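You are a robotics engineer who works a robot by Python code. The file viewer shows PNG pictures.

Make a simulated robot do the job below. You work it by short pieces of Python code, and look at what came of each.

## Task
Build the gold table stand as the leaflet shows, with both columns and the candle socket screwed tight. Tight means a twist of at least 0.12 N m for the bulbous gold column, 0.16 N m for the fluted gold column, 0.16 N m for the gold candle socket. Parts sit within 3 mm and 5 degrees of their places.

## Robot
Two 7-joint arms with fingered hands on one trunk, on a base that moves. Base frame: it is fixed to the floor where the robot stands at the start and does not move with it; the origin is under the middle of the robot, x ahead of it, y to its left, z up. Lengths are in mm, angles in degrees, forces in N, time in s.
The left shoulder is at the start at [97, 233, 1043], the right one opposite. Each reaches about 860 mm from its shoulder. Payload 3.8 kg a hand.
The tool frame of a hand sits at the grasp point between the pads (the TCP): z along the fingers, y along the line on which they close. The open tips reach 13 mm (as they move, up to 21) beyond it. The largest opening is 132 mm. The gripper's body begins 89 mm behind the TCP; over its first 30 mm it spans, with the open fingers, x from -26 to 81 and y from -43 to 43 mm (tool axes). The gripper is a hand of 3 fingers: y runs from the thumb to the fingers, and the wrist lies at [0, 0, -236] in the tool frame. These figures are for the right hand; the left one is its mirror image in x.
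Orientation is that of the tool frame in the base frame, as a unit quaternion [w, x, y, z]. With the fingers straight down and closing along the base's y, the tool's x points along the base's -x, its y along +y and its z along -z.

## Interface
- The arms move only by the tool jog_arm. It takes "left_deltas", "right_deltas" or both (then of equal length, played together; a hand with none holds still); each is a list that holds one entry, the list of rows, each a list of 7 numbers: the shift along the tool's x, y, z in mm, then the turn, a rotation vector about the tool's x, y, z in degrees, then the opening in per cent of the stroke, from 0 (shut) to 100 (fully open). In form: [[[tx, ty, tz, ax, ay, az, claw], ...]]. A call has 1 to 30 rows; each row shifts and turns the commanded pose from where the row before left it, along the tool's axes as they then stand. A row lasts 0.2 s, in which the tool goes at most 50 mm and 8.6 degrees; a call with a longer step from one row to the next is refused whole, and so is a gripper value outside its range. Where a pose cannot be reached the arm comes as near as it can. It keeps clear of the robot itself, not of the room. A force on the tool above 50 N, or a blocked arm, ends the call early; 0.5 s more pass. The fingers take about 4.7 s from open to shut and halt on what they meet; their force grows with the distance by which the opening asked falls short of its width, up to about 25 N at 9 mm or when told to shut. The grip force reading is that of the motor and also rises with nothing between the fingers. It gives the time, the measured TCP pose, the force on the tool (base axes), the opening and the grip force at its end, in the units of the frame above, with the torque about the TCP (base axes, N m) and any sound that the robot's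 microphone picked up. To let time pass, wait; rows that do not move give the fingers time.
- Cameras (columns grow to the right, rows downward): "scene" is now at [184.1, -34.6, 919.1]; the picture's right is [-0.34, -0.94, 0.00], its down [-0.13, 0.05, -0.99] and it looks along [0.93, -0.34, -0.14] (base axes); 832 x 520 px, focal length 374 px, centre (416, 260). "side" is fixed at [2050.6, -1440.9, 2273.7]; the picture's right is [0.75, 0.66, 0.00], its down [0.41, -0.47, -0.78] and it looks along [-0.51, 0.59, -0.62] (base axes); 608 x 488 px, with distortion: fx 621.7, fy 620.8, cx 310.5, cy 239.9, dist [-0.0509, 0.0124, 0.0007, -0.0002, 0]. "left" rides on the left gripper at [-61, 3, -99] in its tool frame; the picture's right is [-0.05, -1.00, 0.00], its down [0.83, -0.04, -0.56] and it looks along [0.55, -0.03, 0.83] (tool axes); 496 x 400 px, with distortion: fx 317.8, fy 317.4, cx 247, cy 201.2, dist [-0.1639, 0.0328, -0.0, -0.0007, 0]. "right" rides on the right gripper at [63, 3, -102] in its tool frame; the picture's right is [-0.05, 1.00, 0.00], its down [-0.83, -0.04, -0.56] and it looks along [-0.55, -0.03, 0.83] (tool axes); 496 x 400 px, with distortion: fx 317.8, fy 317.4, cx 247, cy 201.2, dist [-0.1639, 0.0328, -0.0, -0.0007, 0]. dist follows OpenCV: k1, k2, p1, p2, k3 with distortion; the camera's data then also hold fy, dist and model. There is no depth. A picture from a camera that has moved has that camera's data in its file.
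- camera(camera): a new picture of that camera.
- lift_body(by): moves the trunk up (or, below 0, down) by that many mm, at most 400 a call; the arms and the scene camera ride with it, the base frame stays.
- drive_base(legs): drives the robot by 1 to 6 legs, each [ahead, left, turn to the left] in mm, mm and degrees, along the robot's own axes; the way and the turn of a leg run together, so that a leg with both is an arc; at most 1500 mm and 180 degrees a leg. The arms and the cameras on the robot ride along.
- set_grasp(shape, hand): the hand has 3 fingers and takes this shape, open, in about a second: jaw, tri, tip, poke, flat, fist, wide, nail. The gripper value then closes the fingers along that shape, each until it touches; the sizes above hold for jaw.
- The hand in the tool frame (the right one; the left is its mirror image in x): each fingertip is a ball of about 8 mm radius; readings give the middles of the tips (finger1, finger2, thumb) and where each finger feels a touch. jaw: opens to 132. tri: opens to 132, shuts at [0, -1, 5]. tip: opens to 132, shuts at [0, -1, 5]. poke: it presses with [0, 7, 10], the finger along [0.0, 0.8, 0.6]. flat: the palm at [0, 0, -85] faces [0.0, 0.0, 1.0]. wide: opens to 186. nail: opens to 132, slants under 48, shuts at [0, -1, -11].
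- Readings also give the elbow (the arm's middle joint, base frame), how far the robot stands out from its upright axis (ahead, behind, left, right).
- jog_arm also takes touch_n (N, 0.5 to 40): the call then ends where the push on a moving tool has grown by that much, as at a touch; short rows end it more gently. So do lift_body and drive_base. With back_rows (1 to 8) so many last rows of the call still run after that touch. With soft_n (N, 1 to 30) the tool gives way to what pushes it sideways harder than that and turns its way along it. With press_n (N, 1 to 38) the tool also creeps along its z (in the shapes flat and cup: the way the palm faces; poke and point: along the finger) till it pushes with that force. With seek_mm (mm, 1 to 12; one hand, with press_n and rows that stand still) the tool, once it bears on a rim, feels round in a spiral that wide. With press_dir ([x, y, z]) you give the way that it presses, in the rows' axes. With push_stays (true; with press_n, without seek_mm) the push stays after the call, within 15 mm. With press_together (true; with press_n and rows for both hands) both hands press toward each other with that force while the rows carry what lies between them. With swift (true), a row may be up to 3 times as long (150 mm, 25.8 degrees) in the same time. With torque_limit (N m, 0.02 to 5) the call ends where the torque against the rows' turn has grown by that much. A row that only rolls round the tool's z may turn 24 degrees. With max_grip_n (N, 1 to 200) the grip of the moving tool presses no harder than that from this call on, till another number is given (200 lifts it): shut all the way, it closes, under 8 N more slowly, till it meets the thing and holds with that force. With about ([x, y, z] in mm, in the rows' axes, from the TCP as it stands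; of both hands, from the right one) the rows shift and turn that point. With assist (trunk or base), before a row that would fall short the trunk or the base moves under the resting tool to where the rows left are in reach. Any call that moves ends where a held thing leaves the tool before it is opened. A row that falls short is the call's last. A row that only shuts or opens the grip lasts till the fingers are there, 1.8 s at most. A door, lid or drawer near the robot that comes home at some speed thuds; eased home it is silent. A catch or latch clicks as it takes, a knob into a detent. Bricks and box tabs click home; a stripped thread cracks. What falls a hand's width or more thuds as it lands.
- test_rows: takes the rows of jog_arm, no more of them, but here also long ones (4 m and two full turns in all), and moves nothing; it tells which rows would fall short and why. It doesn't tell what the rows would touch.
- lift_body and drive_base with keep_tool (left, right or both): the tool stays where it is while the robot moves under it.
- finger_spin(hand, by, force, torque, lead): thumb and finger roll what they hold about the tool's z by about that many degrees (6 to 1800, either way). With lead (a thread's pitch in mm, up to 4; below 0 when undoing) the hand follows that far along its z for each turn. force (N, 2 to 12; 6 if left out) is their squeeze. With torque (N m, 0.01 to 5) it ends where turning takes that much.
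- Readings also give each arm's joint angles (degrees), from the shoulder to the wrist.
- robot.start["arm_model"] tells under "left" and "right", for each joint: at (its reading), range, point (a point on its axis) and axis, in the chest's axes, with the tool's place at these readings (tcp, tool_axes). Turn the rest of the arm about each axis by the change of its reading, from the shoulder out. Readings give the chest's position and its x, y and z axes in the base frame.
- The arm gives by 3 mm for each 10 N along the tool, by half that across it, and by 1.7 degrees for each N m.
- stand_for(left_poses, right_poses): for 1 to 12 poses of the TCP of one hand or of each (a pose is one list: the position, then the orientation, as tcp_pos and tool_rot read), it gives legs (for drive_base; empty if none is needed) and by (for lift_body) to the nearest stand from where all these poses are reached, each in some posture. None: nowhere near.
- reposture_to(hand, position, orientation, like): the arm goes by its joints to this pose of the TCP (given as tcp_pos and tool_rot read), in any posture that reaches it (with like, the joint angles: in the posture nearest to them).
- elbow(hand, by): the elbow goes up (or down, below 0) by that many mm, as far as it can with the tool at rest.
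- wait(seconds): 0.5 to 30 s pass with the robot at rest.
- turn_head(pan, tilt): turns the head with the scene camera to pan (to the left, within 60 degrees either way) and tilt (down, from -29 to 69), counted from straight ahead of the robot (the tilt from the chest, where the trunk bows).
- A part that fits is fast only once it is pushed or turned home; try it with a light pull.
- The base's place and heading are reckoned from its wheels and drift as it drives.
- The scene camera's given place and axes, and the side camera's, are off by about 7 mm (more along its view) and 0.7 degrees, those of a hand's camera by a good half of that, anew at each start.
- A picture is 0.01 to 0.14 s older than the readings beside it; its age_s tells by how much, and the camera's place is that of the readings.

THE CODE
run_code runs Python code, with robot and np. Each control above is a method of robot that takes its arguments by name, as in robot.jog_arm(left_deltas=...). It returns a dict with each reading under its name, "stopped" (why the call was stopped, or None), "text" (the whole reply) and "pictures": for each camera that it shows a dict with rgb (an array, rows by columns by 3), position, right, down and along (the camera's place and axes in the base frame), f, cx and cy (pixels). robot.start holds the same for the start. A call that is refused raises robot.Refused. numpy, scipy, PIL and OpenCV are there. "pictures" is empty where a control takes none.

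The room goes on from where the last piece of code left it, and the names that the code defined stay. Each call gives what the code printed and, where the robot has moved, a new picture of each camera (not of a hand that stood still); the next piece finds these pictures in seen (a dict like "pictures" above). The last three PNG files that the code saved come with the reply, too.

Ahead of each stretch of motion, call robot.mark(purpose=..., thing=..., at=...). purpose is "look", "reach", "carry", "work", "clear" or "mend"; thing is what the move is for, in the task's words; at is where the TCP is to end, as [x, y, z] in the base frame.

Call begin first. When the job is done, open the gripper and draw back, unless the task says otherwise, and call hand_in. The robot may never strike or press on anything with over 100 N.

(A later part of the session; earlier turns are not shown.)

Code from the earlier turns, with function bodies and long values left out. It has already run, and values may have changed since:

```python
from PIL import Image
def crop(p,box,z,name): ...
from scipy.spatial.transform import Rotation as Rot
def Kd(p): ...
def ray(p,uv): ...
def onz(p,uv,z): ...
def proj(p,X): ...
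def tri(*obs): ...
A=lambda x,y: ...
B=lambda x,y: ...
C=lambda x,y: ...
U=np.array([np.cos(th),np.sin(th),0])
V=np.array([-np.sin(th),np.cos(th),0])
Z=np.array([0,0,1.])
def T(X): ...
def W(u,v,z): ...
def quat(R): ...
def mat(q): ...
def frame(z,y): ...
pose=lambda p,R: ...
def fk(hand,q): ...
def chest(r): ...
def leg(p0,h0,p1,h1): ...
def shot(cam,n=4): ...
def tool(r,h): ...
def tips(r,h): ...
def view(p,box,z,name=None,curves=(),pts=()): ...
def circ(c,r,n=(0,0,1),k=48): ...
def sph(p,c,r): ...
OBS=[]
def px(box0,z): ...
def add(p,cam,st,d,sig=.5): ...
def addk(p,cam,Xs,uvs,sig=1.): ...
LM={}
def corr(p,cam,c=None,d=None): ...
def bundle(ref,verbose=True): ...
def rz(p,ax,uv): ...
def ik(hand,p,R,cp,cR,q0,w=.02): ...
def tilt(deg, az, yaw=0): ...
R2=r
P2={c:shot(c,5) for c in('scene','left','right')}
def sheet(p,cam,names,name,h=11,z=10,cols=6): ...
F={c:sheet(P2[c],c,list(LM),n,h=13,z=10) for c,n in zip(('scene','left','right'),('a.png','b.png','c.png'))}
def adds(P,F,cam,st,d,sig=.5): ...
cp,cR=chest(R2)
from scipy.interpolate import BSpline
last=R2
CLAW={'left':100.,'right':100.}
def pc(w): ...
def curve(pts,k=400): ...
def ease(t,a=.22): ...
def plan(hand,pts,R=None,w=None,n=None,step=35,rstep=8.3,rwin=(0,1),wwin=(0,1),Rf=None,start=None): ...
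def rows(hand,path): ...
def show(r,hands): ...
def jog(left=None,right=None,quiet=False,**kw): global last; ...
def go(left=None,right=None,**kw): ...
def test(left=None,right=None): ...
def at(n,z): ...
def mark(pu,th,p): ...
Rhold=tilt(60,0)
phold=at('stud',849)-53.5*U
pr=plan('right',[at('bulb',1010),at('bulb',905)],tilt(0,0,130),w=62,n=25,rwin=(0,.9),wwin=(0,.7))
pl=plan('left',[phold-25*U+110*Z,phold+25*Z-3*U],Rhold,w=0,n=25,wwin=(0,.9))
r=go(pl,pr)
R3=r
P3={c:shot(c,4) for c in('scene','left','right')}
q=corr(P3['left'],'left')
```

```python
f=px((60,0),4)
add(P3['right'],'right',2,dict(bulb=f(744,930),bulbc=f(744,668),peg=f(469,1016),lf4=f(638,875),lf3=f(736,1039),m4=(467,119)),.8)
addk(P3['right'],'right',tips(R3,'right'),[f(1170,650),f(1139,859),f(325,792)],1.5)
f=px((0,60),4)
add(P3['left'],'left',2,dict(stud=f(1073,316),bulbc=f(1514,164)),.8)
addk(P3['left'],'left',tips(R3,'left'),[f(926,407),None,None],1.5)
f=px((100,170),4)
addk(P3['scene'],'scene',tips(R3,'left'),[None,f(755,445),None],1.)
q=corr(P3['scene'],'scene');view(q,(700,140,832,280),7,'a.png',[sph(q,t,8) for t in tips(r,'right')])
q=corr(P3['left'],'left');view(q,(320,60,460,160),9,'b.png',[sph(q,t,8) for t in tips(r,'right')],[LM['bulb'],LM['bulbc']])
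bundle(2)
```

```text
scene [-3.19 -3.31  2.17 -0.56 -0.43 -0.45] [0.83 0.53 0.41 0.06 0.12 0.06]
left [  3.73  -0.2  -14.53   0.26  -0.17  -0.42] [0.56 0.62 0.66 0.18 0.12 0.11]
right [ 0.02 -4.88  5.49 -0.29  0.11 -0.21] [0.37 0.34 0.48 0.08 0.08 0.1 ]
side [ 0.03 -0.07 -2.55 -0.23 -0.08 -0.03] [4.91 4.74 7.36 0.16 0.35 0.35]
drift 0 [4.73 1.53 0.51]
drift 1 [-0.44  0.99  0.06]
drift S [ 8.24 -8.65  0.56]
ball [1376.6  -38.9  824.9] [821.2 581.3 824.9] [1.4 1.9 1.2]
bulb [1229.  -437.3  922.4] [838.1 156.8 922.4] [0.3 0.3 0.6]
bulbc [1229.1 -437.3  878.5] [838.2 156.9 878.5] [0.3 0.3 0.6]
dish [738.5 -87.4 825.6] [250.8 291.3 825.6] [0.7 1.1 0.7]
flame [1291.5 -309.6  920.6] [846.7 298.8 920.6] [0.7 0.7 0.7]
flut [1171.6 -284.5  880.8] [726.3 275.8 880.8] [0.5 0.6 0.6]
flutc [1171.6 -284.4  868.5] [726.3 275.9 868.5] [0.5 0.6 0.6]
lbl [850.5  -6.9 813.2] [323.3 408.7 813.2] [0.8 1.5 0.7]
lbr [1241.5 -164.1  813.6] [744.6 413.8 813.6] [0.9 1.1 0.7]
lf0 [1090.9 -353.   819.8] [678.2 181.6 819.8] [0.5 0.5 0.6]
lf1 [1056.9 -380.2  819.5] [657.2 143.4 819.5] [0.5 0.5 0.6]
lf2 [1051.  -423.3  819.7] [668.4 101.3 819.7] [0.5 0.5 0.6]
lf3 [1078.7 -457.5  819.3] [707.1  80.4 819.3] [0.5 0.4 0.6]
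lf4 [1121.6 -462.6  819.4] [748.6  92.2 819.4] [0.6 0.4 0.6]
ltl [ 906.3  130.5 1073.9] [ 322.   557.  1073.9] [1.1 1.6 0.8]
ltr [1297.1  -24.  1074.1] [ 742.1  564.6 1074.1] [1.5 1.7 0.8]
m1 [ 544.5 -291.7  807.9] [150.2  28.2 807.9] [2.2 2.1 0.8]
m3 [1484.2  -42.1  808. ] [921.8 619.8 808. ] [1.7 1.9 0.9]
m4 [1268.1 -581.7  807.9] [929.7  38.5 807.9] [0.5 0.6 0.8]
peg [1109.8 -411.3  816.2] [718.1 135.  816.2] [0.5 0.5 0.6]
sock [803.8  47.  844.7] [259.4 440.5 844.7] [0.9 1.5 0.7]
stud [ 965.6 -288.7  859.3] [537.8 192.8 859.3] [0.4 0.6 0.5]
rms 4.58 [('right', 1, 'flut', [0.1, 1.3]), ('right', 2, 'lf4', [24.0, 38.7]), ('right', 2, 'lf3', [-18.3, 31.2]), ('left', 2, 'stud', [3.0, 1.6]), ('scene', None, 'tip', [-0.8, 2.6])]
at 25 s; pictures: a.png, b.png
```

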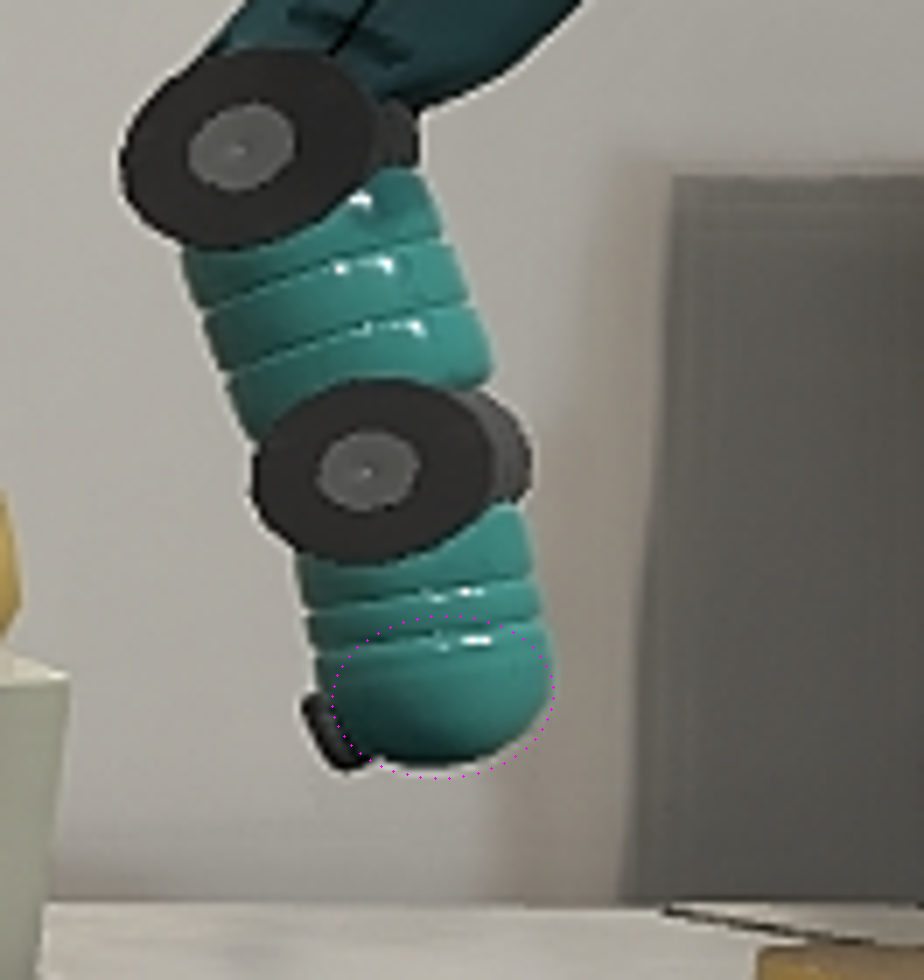

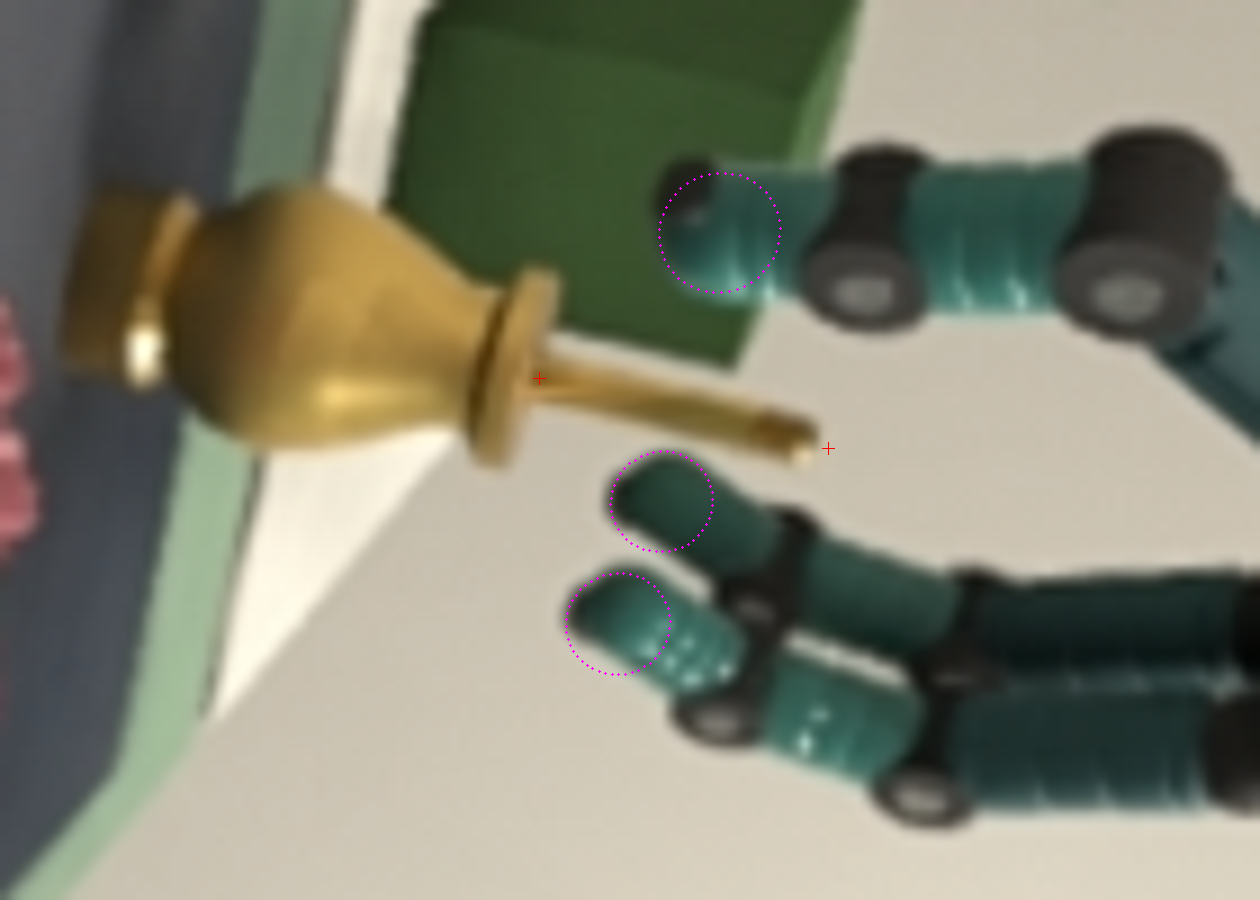

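```python
OBS[:]=[o for o in OBS if not(o[0] is P3['right'] and isinstance(o[3],str) and o[3] in('lf3','lf4'))]
add(P3['right'],'right',2,dict(lf4=px((60,0),4)(736,1039)),.8)
f=px((320,60),9);add(P3['left'],'left',2,dict(bulb=f(818,445)),.6);addk(P3['left'],'left',tips(R3,'right'),[f(658,501),f(614,619),f(716,235)],.8)
addk(P3['scene'],'scene',tips(R3,'right'),[None,None,px((700,140),7)(437,686)],1.)
bundle(2,False);print({n:T(LM[n]) for n in('stud','bulb','bulbc','m4')})
Rb=tilt(0,0,130);pg=at('bulb',847)-1.0*Rb[:,1]
phold=at('stud',846)-54.5*U
mark('reach','bulbous gold column',pg)
go(plan('left',[phold+3*Z],Rhold,n=7),plan('right',[pg],Rb,w=50,n=7))
r=jog(right=[[0,0,0,0,0,0,pc(28)]],max_grip_n=16)
```

```text
rms 0.71 [('right', 1, 'flut', [0.1, 1.4]), ('left', 2, 'stud', [-0.0, -1.3]), ('left', 2, 'stud', [3.2, 1.7]), ('scene', None, 'tip', [-1.1, 2.8])]
{'stud': array([537.9, 192.4, 859.4]), 'bulb': array([837.9, 156.6, 922. ]), 'bulbc': array([838.1, 156.7, 878.3]), 'm4': array([929.6,  38.2, 807.6])}
left T [483.1 191.3 849.4] z [ 0.867 -0.    -0.498] F [-0.1, -0.6, 0.4] M [-0.01, 0.0, 0.0] w 0.0 g 3.0 
   tips [[-11.6, 4.7, 4.7], [12.2, 4.6, 4.8], [0.2, -3.7, 3.1]] q [72.5, 80.6, -46.5, 114.8, -47.3, 45.6, -62.7]
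right T [836.3 156.8 847.9] z [ 0.001 -0.002 -1.   ] F [-0.4, 0.0, 0.3] M [-0.04, 0.0, 0.0] w 50.0 g 0.0 
   tips [[11.9, 33.1, 5.2], [-11.8, 33.2, 4.3], [-0.4, -33.6, 4.1]] q [119.6, 91.3, -83.2, 127.3, 101.5, -82.6, -157.5]
  > left joints allow a turn about the tool's z of: [120.0, -300.0]
  > right joints allow a turn about the tool's z of: [330.0, -10.0]
right T [836.3 156.9 848.1] z [ 0.001 -0.002 -1.   ] F [-0.8, -0.7, 0.9] M [0.0, 0.04, -0.01] w 34.4 g 12.8 
   tips [[12.1, 25.3, 4.9], [-12.3, 24.6, 4.4], [0.0, -24.7, 4.1]] q [119.6, 91.3, -83.2, 127.3, 101.5, -82.6, -157.5]
  > left_mean force: [-0.04, 0.12, -0.17]
  > right_mean force: [-0.22, -0.01, 0.34]
  > right_touch: [[8.4, 19.7, 6.7], [-8.6, 19.9, 7.4], [0.5, -19.0, 6.2]]
  > right joints allow a turn about the tool's z of: [330.0, -10.0]
at 28 s; pictures: scene, right, left, side
```

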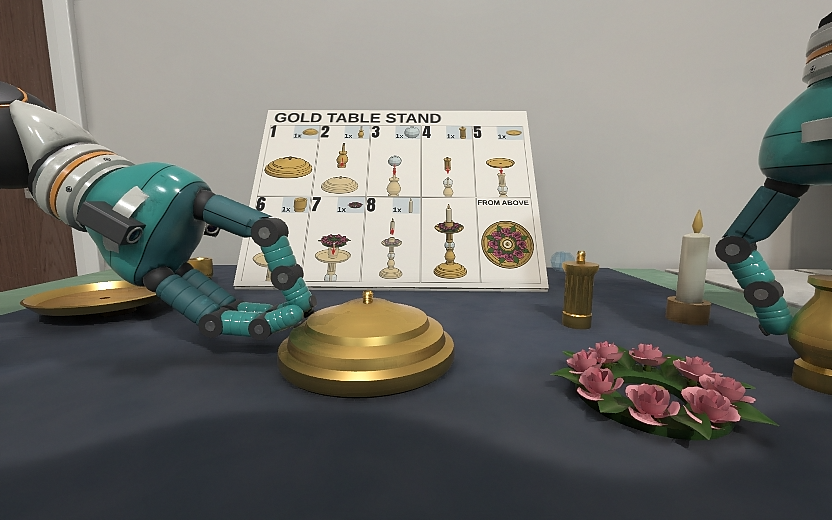

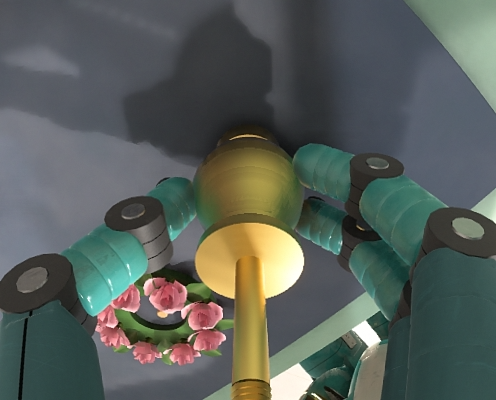

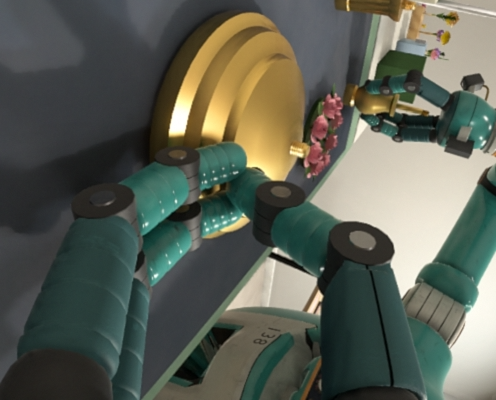

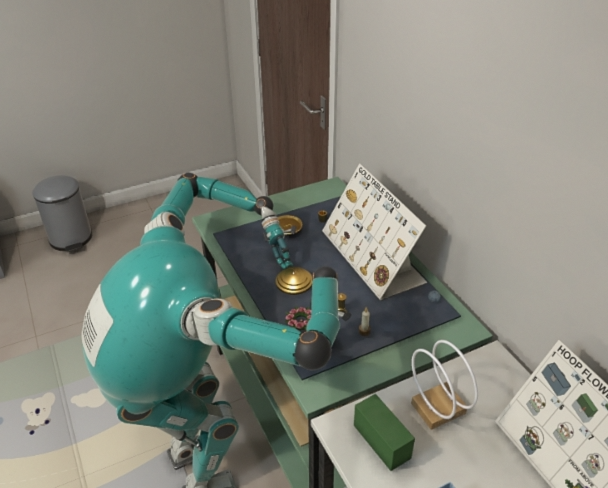

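```python
def tdir(h,d): return [float(x) for x in tool(last,h)[1].T@np.array(d,float)]
def still(h,n): return [[0,0,0,0,0,0,CLAW[h]]]*n
mark('work','gold foot',phold)
jog(left=still('left',5),press_n=8,press_dir=tdir('left',-Z),push_stays=True)
Rp=tilt(0,0,155);pp=at('stud',859.4+40.4+6)-1.3*Rp[:,1]
p0=tool(last,'right')[0]
mark('carry','bulbous gold column',pp)
r=go(right=plan('right',[p0+35*Z,p0+85*Z,pp+35*Z,pp],Rp,n=16,rwin=(.2,.9)))
R4=r;P4={c:shot(c,4) for c in('scene','left','right')}
def inh(h,v,r=None):
    p,R=tool(r or last,h);return p+R@np.array(v,float)
def around(p,cam,X,hw,hh,z,name=None,curves=(),pts=()):
    q=corr(p,cam);u,v=proj(q,X).round().astype(int);return view(q,(u-hw,v-hh,u+hw,v+hh),z,name,curves,pts),px((u-hw,v-hh),z)
cs=[circ(inh('right',[0,1.3,40.4]),15),circ(inh('right',[0,1.3,-30.2]),14.7),circ(LM['stud'],3.6,k=16),circ(inh('right',[0,1.3,-74]),3.6,k=16)]
_,fs=around(P4['scene'],'scene',at('stud',912),80,115,5,'a.png',cs)
_,fl=around(P4['left'],'left',at('stud',875),70,60,8,'b.png',cs)
```

```text
left T [482.6 191.9 845. ] z [ 0.87   0.001 -0.494] F [-4.0, 1.0, 8.4] M [-0.03, -0.06, 0.01] w 0.0 g 5.8 
   tips [[-12.3, 3.4, 3.3], [11.2, 2.6, 3.5], [-0.4, -1.5, 3.2]] q [71.7, 80.2, -46.4, 114.5, -47.4, 45.3, -63.7]
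  > left_mean force: [-1.61, 0.18, 4.35]
  > left_still pressing with: 8
  > right_mean force: [-0.07, 0.48, 0.93]
  > right_touch: [[8.7, 20.5, 6.0], [-8.6, 19.5, 7.6], [1.2, -19.1, 6.1]]
  > left joints allow a turn about the tool's z of: [120.0, -300.0]
right T [537.8 192.8 906.2] z [-0.004 -0.004 -1.   ] F [0.3, -0.5, -0.9] M [0.04, -0.01, 0.01] w 33.7 g 15.5 
   tips [[11.9, 23.8, 4.4], [-12.3, 24.6, 4.4], [0.0, -24.7, 4.1]] q [134.4, 38.6, -80.6, 93.9, 107.4, -88.5, -160.0]
  > left_still pressing with: 8
  > right_touch: [[8.6, 19.7, 7.1], [-8.8, 19.2, 7.0], [1.2, -19.1, 6.1]]
  > right joints allow a turn about the tool's z of: [350.0, -10.0]
at 33 s; pictures: scene, right, left, side, a.png, b.png
```

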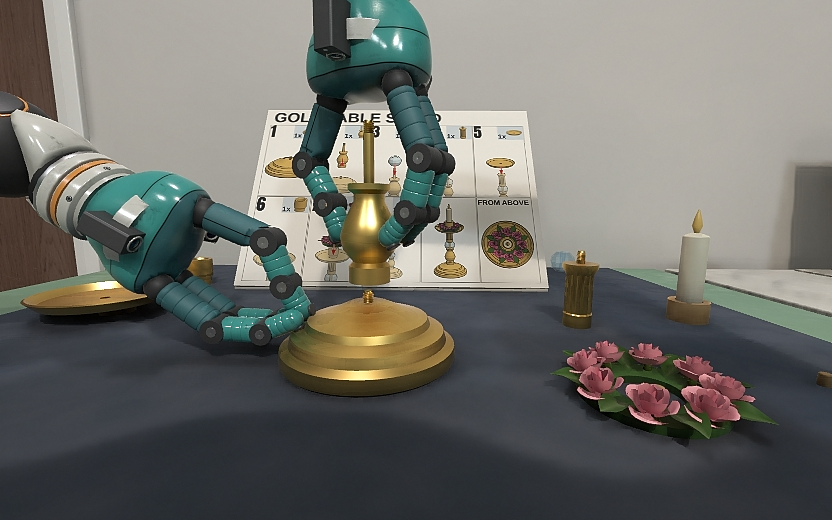

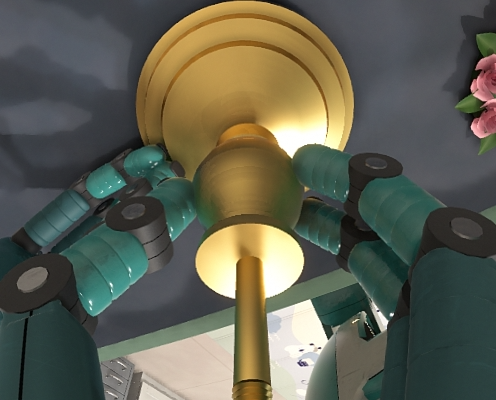

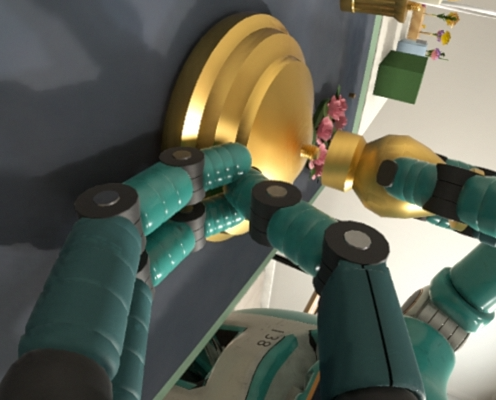

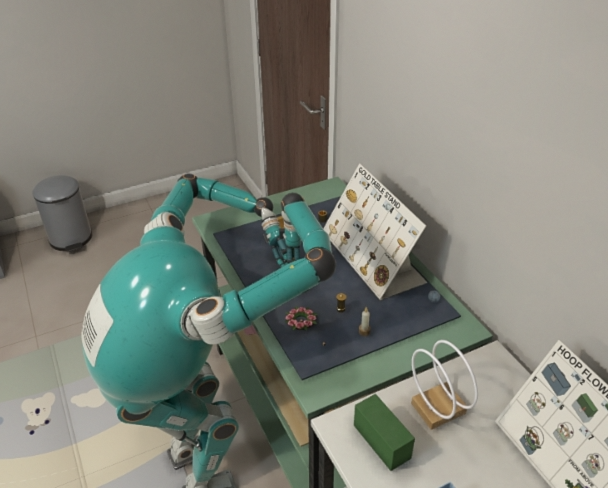

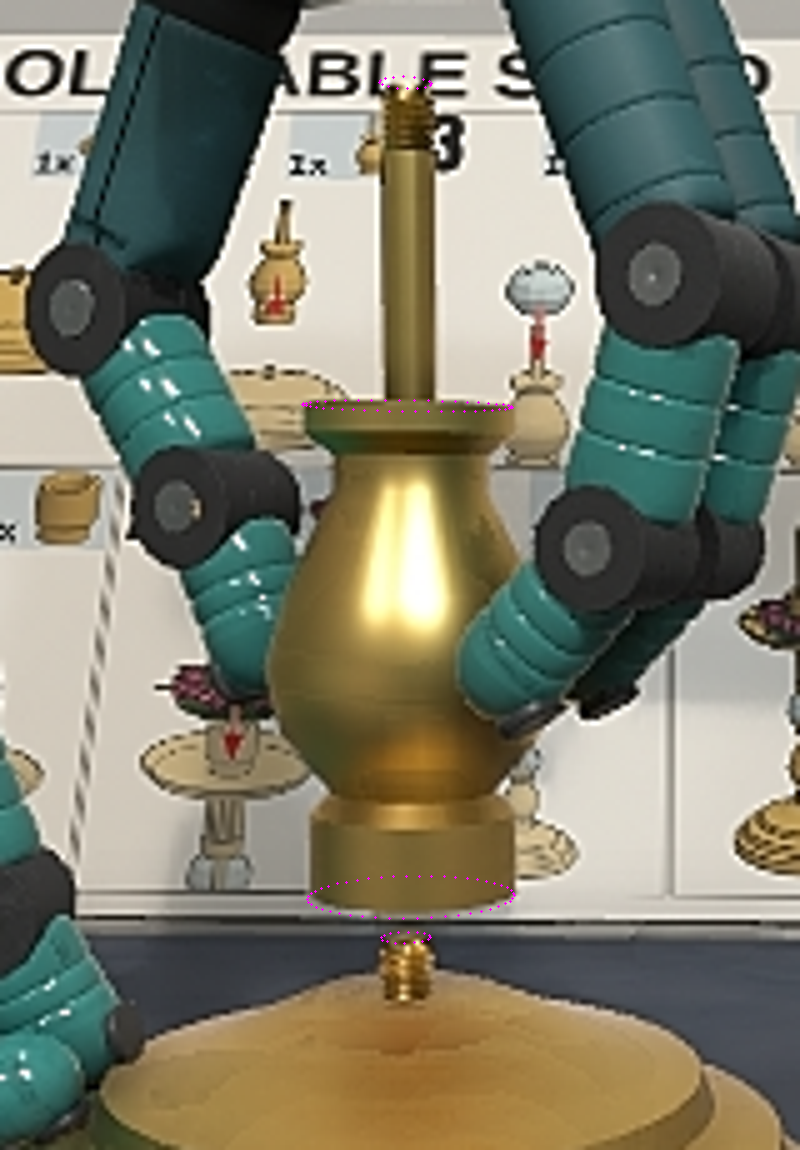

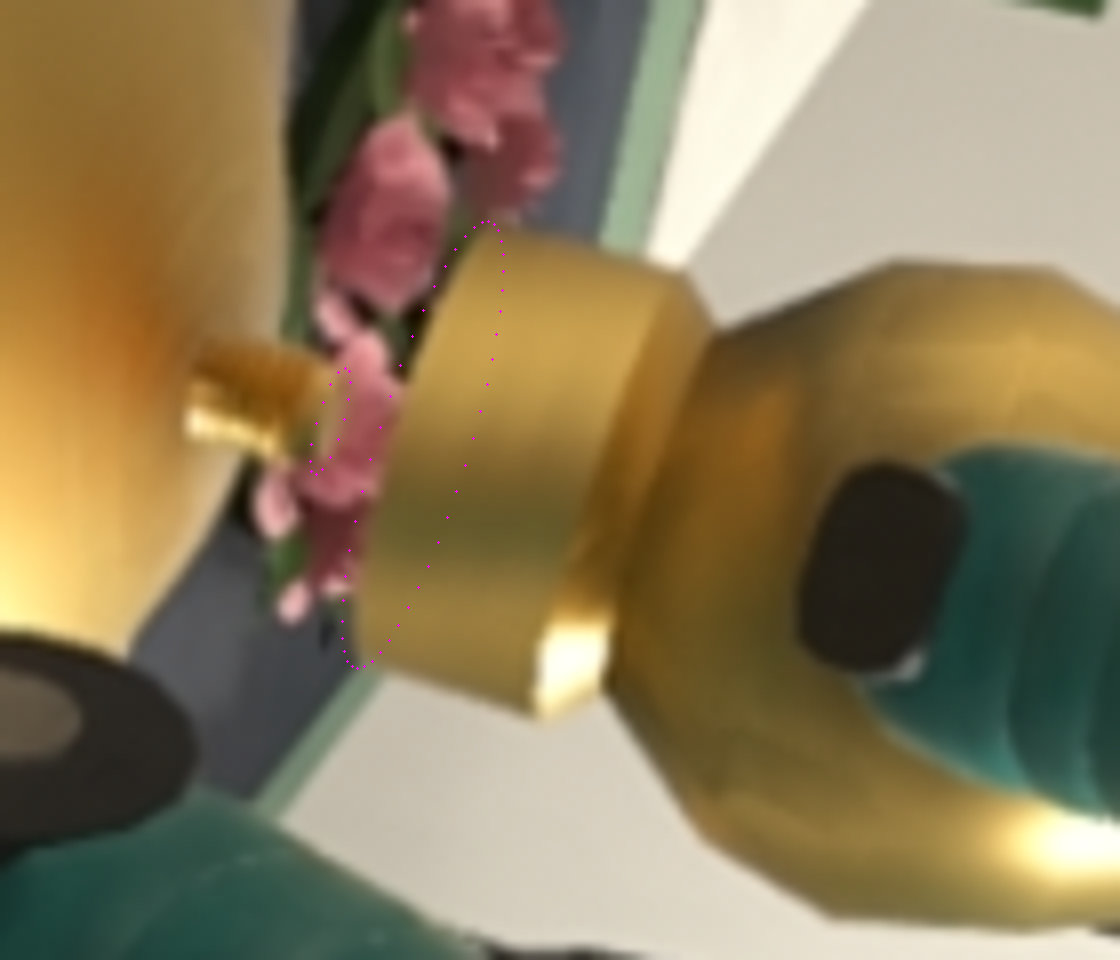

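```python
p0=tool(last,'right')[0];p1=p0-0.9*U-0.4*V-5.5*Z
mark('carry','bulbous gold column',p1-2*Z)
go(right=plan('right',[p1],Rp,n=3))
r=jog(right=still('right',4),press_n=3)
P={c:shot(c,3) for c in('scene','left')}
a,_=around(P['scene'],'scene',at('stud',870),45,40,8);b,_=around(P['left'],'left',at('stud',865),45,40,8);Image.fromarray(np.hstack([a,b])).save('a.png')
```

```text
right T [535.7 192.6 901.1] z [ 0.004  0.007 -1.   ] F [-0.8, -0.1, -1.5] M [0.03, -0.03, 0.0] w 33.7 g 15.9 
   tips [[11.9, 23.8, 4.4], [-12.3, 24.6, 4.4], [0.0, -24.7, 4.1]] q [134.2, 38.1, -81.0, 94.1, 106.5, -88.2, -159.4]
  > left_still pressing with: 8
  > right_touch: [[9.2, 20.0, 7.0], [-9.0, 20.2, 7.3], [1.1, -18.7, 6.1]]
  > right joints allow a turn about the tool's z of: [350.0, -10.0]
right T [535.4 192.1 896.2] z [ 0.004  0.007 -1.   ] F [1.0, 1.8, 0.5] M [0.01, -0.01, 0.01] w 33.4 g 16.2 
   tips [[11.9, 23.8, 4.4], [-11.4, 24.0, 5.0], [0.0, -24.7, 4.1]] q [133.7, 38.0, -81.1, 94.4, 106.0, -87.9, -159.2]
  > left_mean force: [-3.52, 0.29, 7.85]
  > left_still pressing with: 8
  > right_mean force: [0.07, 0.3, -0.98]
  > right_touch: [[8.5, 19.0, 7.1], [-9.2, 19.8, 7.0], [0.9, -19.0, 6.0]]
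  > right joints allow a turn about the tool's z of: [350.0, -10.0]
at 35 s; pictures: scene, right, side, a.png
```

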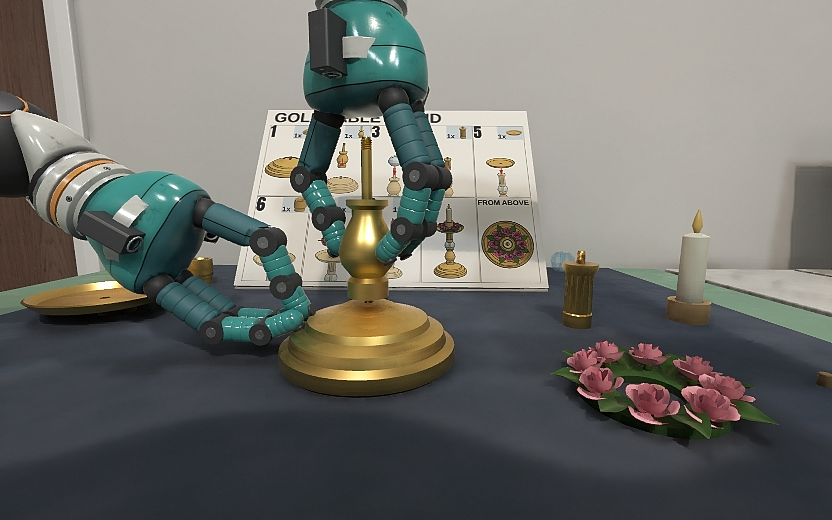

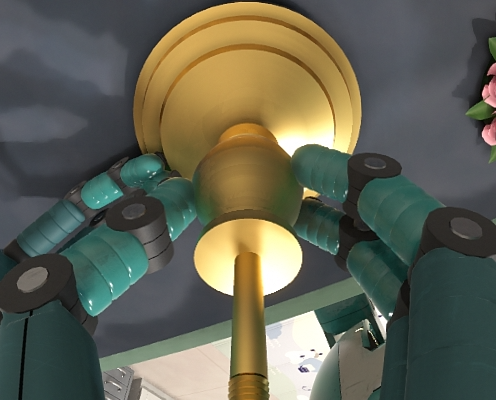

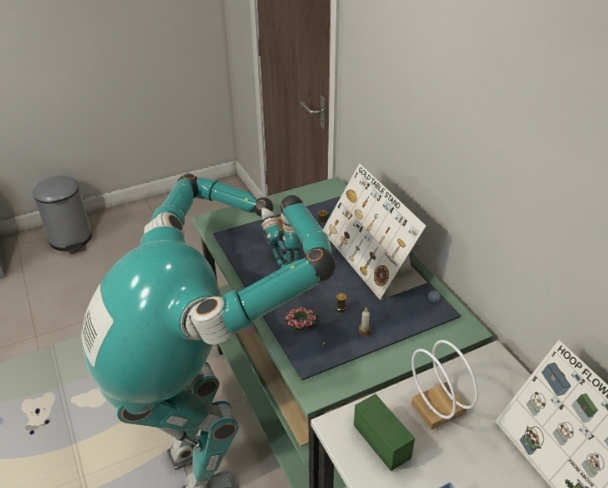

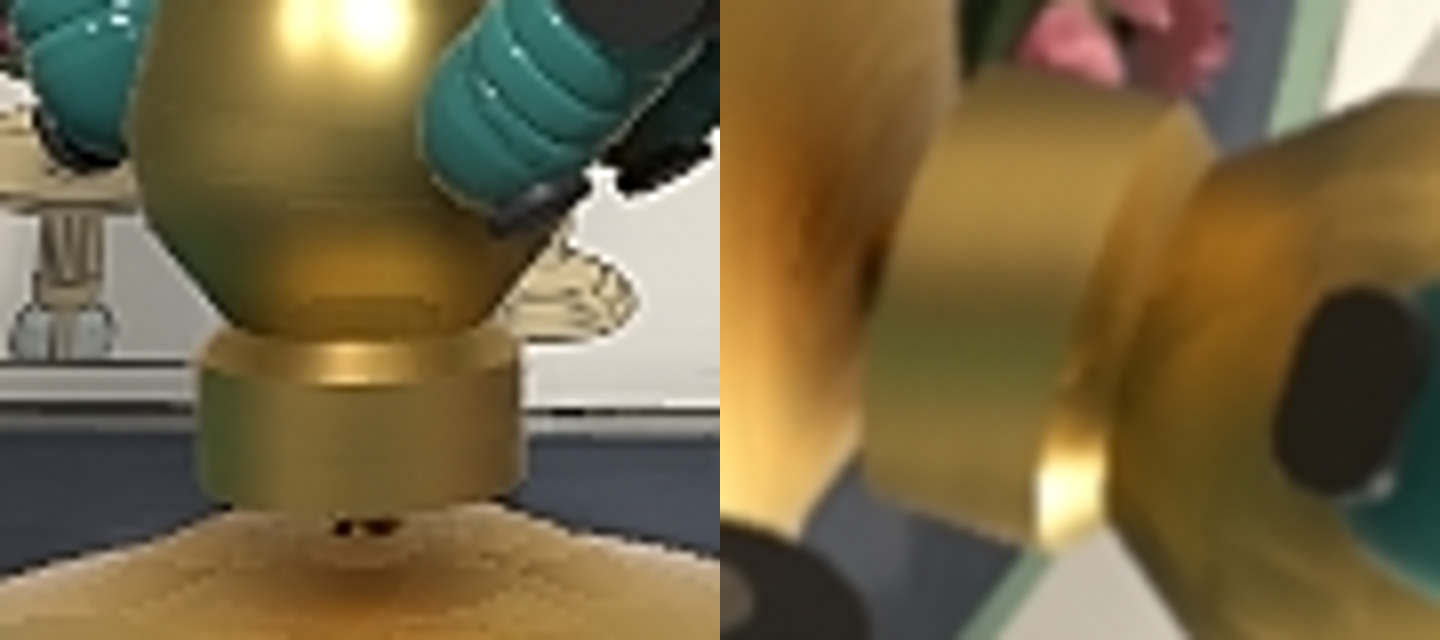

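```python
def twist(h,deg,step,off,shift=None,**kw):
    n=int(np.ceil(abs(deg)/step));rs=[[0,0,0,0,0,deg/n,CLAW[h]] for _ in range(n)]
    if shift is not None: rs[0][:3]=tdir(h,shift)
    return jog(**{h:rs},about=[float(x) for x in off],**kw)
def close2(z,name='a.png',hand='left',hw=45,hh=40,zm=8):
    P={c:shot(c,3) for c in('scene',hand)}
    a,_=around(P['scene'],'scene',at('stud',z),hw,hh,zm);b,_=around(P[hand],hand,at('stud',z),hw,hh,zm);Image.fromarray(np.hstack([a,b])).save(name);return P
mark('work','bulbous gold column',at('stud',893))
r=twist('right',336,16,[0,1.3,0],shift=0.8*U+0.2*V,press_n=3,torque_limit=0.15)
P=close2(870)
```

```text
right T [536.  191.7 893.6] z [-0.002  0.008 -1.   ] F [-1.3, 2.9, 1.3] M [0.0, -0.06, 0.06] w 33.9 g 15.8 
   tips [[11.9, 23.8, 4.4], [-11.4, 24.0, 5.0], [0.0, -24.7, 4.1]] q [150.3, 37.5, -103.8, 94.7, 121.6, -71.1, 169.7]
  > left_still pressing with: 8
  > right_touch: [[8.4, 18.4, 6.9], [-8.5, 20.6, 7.0], [0.9, -18.9, 5.6]]
  > right joints allow a turn about the tool's z of: [20.0, -350.0]
at 40 s; pictures: scene, right, side, a.png
```

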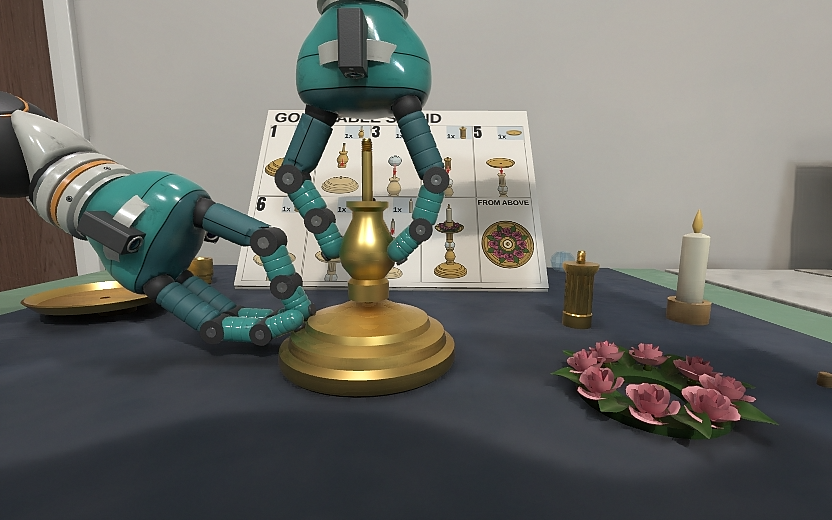

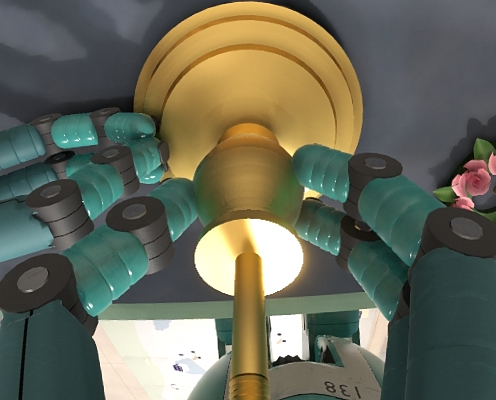

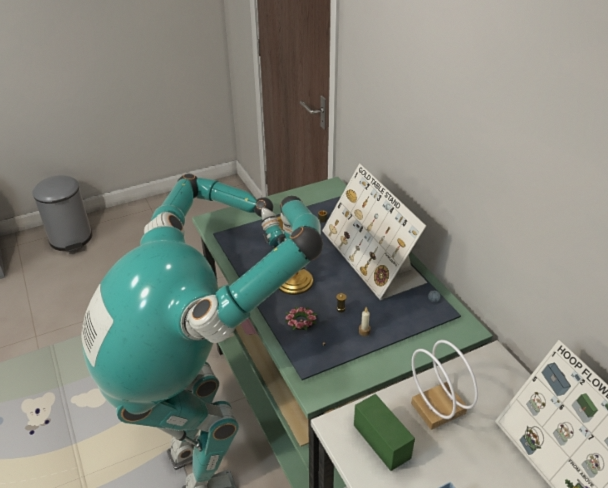

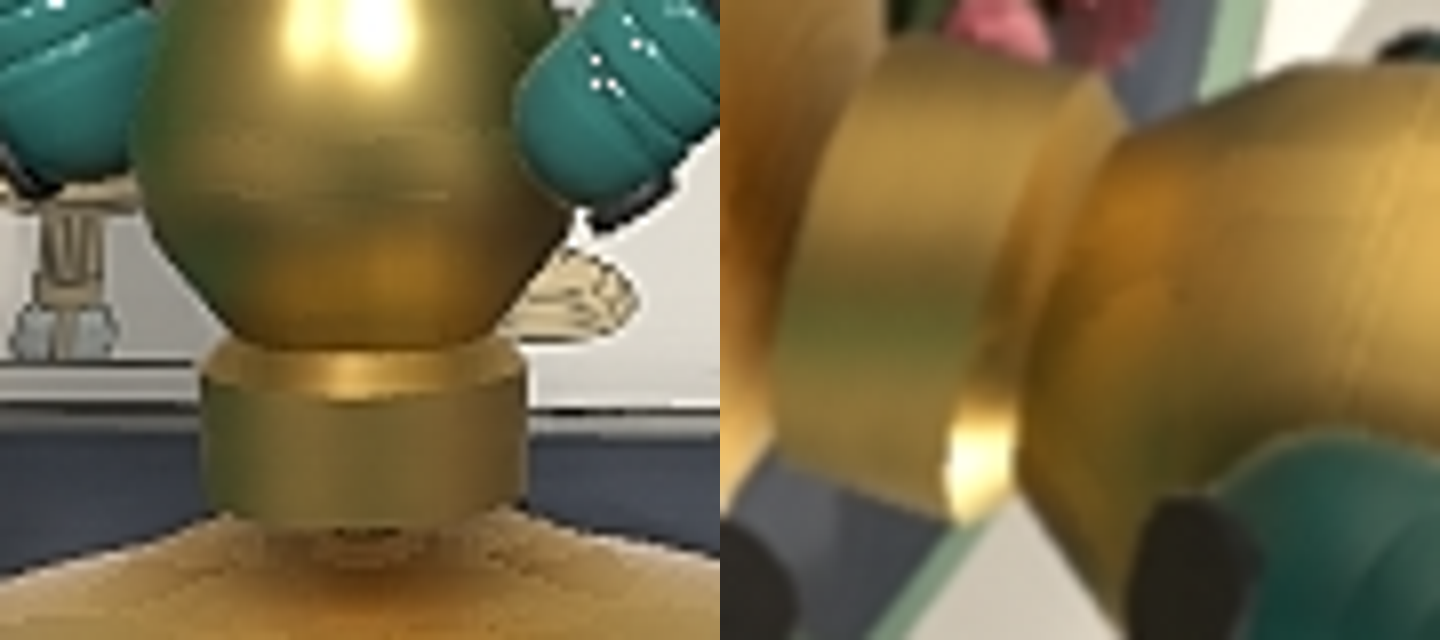

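```python
def rewind(h,deg,off,wopen,wshut,axis,z,grip):
    p0,R0=tool(last,h);n=int(np.ceil(abs(deg)/24))
    Rv=frame(-Z,R0[:,1]);d=R0.T@(at(axis,z)-(p0+R0@np.array(off,float)));rv=np.degrees(Rot.from_matrix(R0.T@Rv).as_rotvec())
    rs=[[0,0,0,0,0,0,pc(wopen)],[*map(float,d),float(rv[0]),float(rv[1]),-6.,pc(wopen)]]+[[0,0,0,0,0,-(deg-6)/n,pc(wopen)] for _ in range(n)]+[[0,0,0,0,0,0,pc(wshut)]]
    return jog(**{h:rs},about=[float(x) for x in off],max_grip_n=grip)
AX=W(537.4,192.4,0)
r=rewind('right',340,[0,1.3,0],44,28,AX,894,14)
r=twist('right',340,14,[0,1.3,0],press_n=3,torque_limit=0.15)
P=close2(870)
```

```text
right T [536.9 193.2 894.2] z [ 0.    -0.003 -1.   ] F [-1.2, 1.2, 1.2] M [0.01, 0.03, -0.03] w 34.3 g 13.9 
   tips [[11.9, 23.8, 4.4], [-11.4, 24.0, 5.0], [0.2, -25.9, 3.3]] q [125.9, 36.2, -70.7, 94.0, 99.5, -96.0, -161.9]
  > left_still pressing with: 8
  > right_touch: [[8.9, 19.3, 6.6], [-8.8, 18.6, 6.5], [0.2, -20.2, 5.7]]
  > right joints allow a turn about the tool's z of: [360.0, -10.0]
right T [536.5 192.5 893. ] z [ 0.003 -0.002 -1.   ] F [-1.3, 2.4, 2.4] M [0.02, 0.0, 0.04] w 34.3 g 13.5 
   tips [[11.8, 22.4, 4.4], [-11.4, 24.0, 5.0], [0.2, -25.9, 3.3]] q [141.2, 38.6, -92.0, 94.2, 113.3, -79.9, 173.6]
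  > left_still pressing with: 8
  > right_touch: [[8.8, 19.0, 6.8], [-9.1, 18.7, 6.1], [0.3, -20.4, 5.7]]
  > right joints allow a turn about the tool's z of: [0.0, -350.0]
at 52 s; pictures: scene, side, a.png
```

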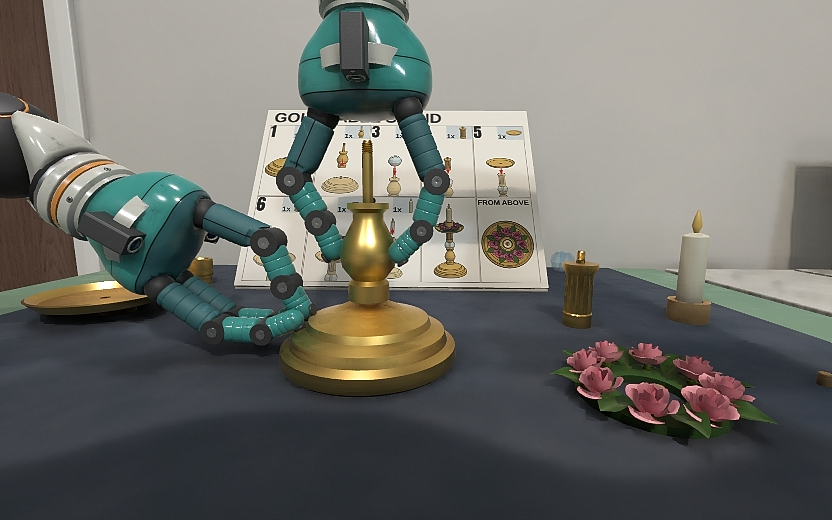

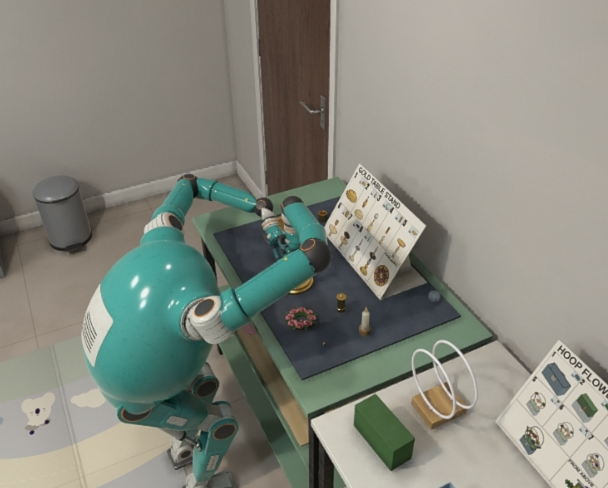

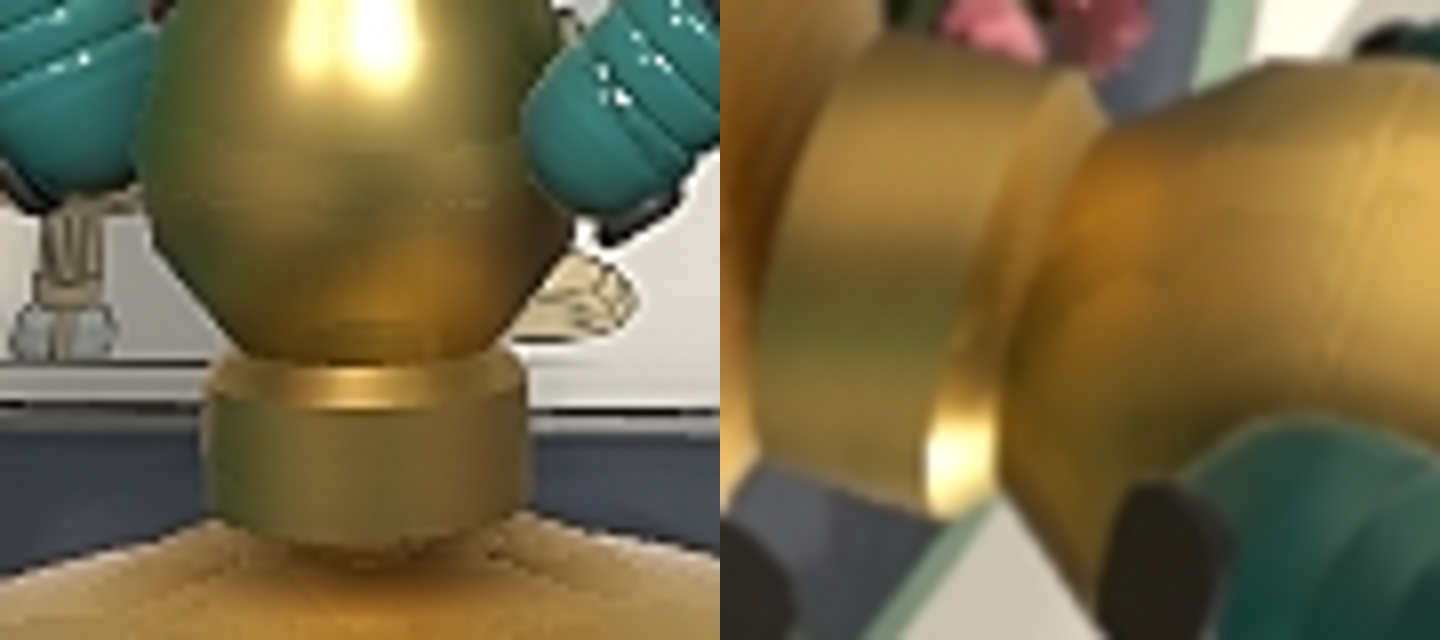

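```python
def yaw(h): 
    x=tool(last,h)[1][:,0];return round(float(np.degrees(np.arctan2(x@U,-x@V))),1)
AX=W(537.9,192.9,0)
r=rewind('right',340,[0,0.6,0],44,28,AX,893,14);print(yaw('right'))
r=twist('right',336,12,[0,0.6,0],press_n=3,torque_limit=0.15);print(yaw('right'))
P=close2(870)
```

```text
right T [537.  193.7 892.3] z [ 0.003  0.    -1.   ] F [-0.3, 1.3, 2.3] M [0.03, 0.0, -0.05] w 35.4 g 14.5 
   tips [[11.9, 23.6, 4.9], [-11.8, 24.8, 4.9], [0.2, -25.9, 3.3]] q [124.3, 35.7, -68.6, 94.1, 97.9, -97.8, -161.4]
  > left_still pressing with: 8
  > right_touch: [[8.5, 18.8, 7.0], [-8.9, 19.3, 5.9], [-0.8, -20.3, 6.5]]
  > right joints allow a turn about the tool's z of: [340.0, -10.0]
159.0
right T [537.1 193.6 891.9] z [-0.001  0.003 -1.   ] F [-2.3, 1.5, 1.2] M [0.02, -0.05, 0.02] w 33.8 g 14.0 
   tips [[11.9, 22.7, 4.4], [-12.2, 24.2, 5.2], [0.2, -25.9, 3.3]] q [129.9, 37.7, -76.4, 94.6, 102.8, -91.2, 173.5]
  > left_still pressing with: 8
  > right_touch: [[9.2, 17.8, 7.1], [-8.1, 18.3, 6.5], [-1.3, -20.1, 6.8]]
  > right joints allow a turn about the tool's z of: [0.0, -340.0]
-176.8
at 64 s; pictures: scene, right, side, a.png
```

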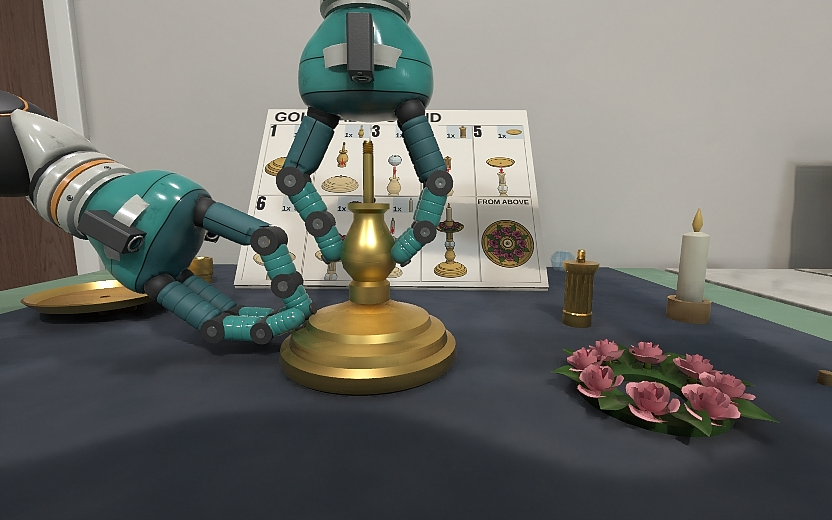

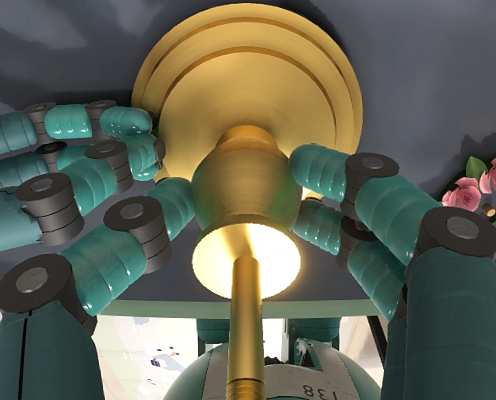

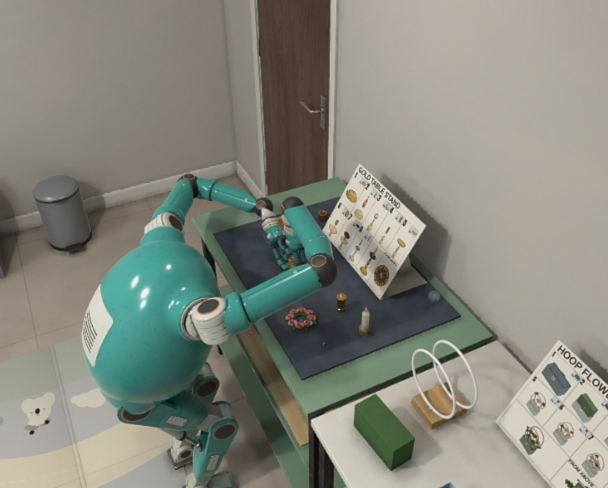

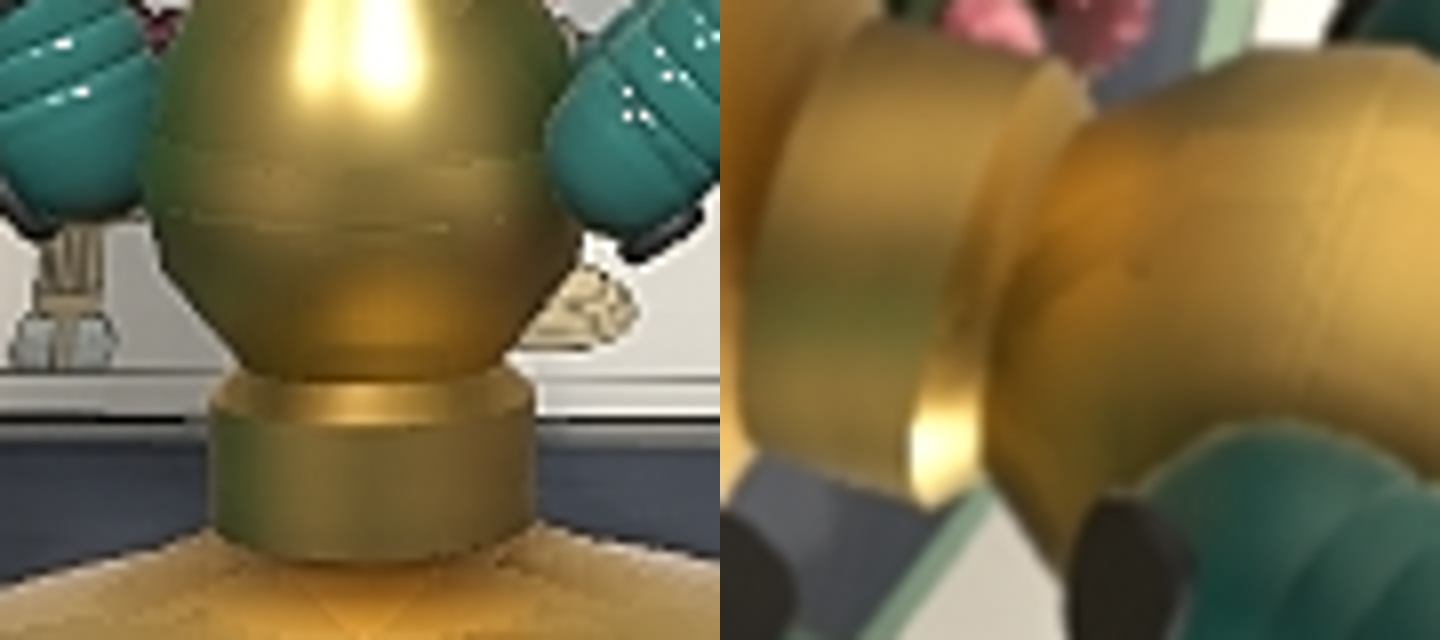

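```python
print(last['text'])
p=corr(P['scene'],'scene')
ax=at(W(538.6,193.6,0),0)
cs=[circ(at(ax,850.6),15),circ(at(ax,850.6+70.7),14.7),circ(at(ax,819.8),64.2,k=100),circ(at(ax,807.7),64.2,k=100),circ(at(ax,850.6+114.4),3.6,k=12)]
around(P['scene'],'scene',at(ax,880),100,145,4.5,'a.png',cs)
around(P['left'],'left',at(ax,850),130,130,4.5,'b.png',cs)
```

```text
clock: 63.9
left_tcp_pos: [914.5, -268.8, 844.2]
left_tool_rot: [0.28, -0.48, 0.719, -0.417]
left_wrist_force: [-1.4, 0.9, 7.2]
left_still pressing with: 8
left_moment: [-0.01, -0.08, -0.02]
left_gripper_width: 0.0
left_grip_force: 5.5
left_shape: jaw
left_fingertips: [[-12.5, 3.3, 2.9], [12.3, 2.6, 3.7], [-0.1, -1.0, 3.9]]
left_joint angles: [71.6, 80.3, -46.2, 114.6, -47.6, 45.3, -63.4]
left_elbow: [448.4, -304.1, 984.5]
right_tcp_pos: [965.2, -287.7, 891.9]
right_tool_rot: [-0.001, 0.816, 0.578, 0.001]
right_wrist_force: [-2.3, 1.5, 1.2]
right_moment: [0.02, -0.05, 0.02]
right_gripper_width: 33.8
right_grip_force: 14.0
right_shape: jaw
right_fingertips: [[11.9, 22.7, 4.4], [-12.2, 24.2, 5.2], [0.2, -25.9, 3.3]]
right_touch: [[9.2, 17.8, 7.1], [-8.1, 18.3, 6.5], [-1.3, -20.1, 6.8]]
right_joint angles: [129.9, 37.7, -76.4, 94.6, 102.8, -91.2, 173.5]
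right_elbow: [1220.4, -447.3, 1113.5]
right joints allow a turn about the tool's z of: [0.0, -340.0]
trunk travel left (down, up): [-334.0, 147.0]
robot x, y, heading: [831.1, -731.1, 68.2]
stands out: [551.0, 281.0, 582.0, 318.0]
chest position: [850.3, -686.9, 1033.2]
chest axes: [[0.3193, 0.8018, -0.5052], [-0.9291, 0.3698, -0.0003], [0.1866, 0.4695, 0.863]]
head pan, tilt: [-0.1, 7.9]
stops so far: 1
at 64 s; pictures: a.png, b.png
```

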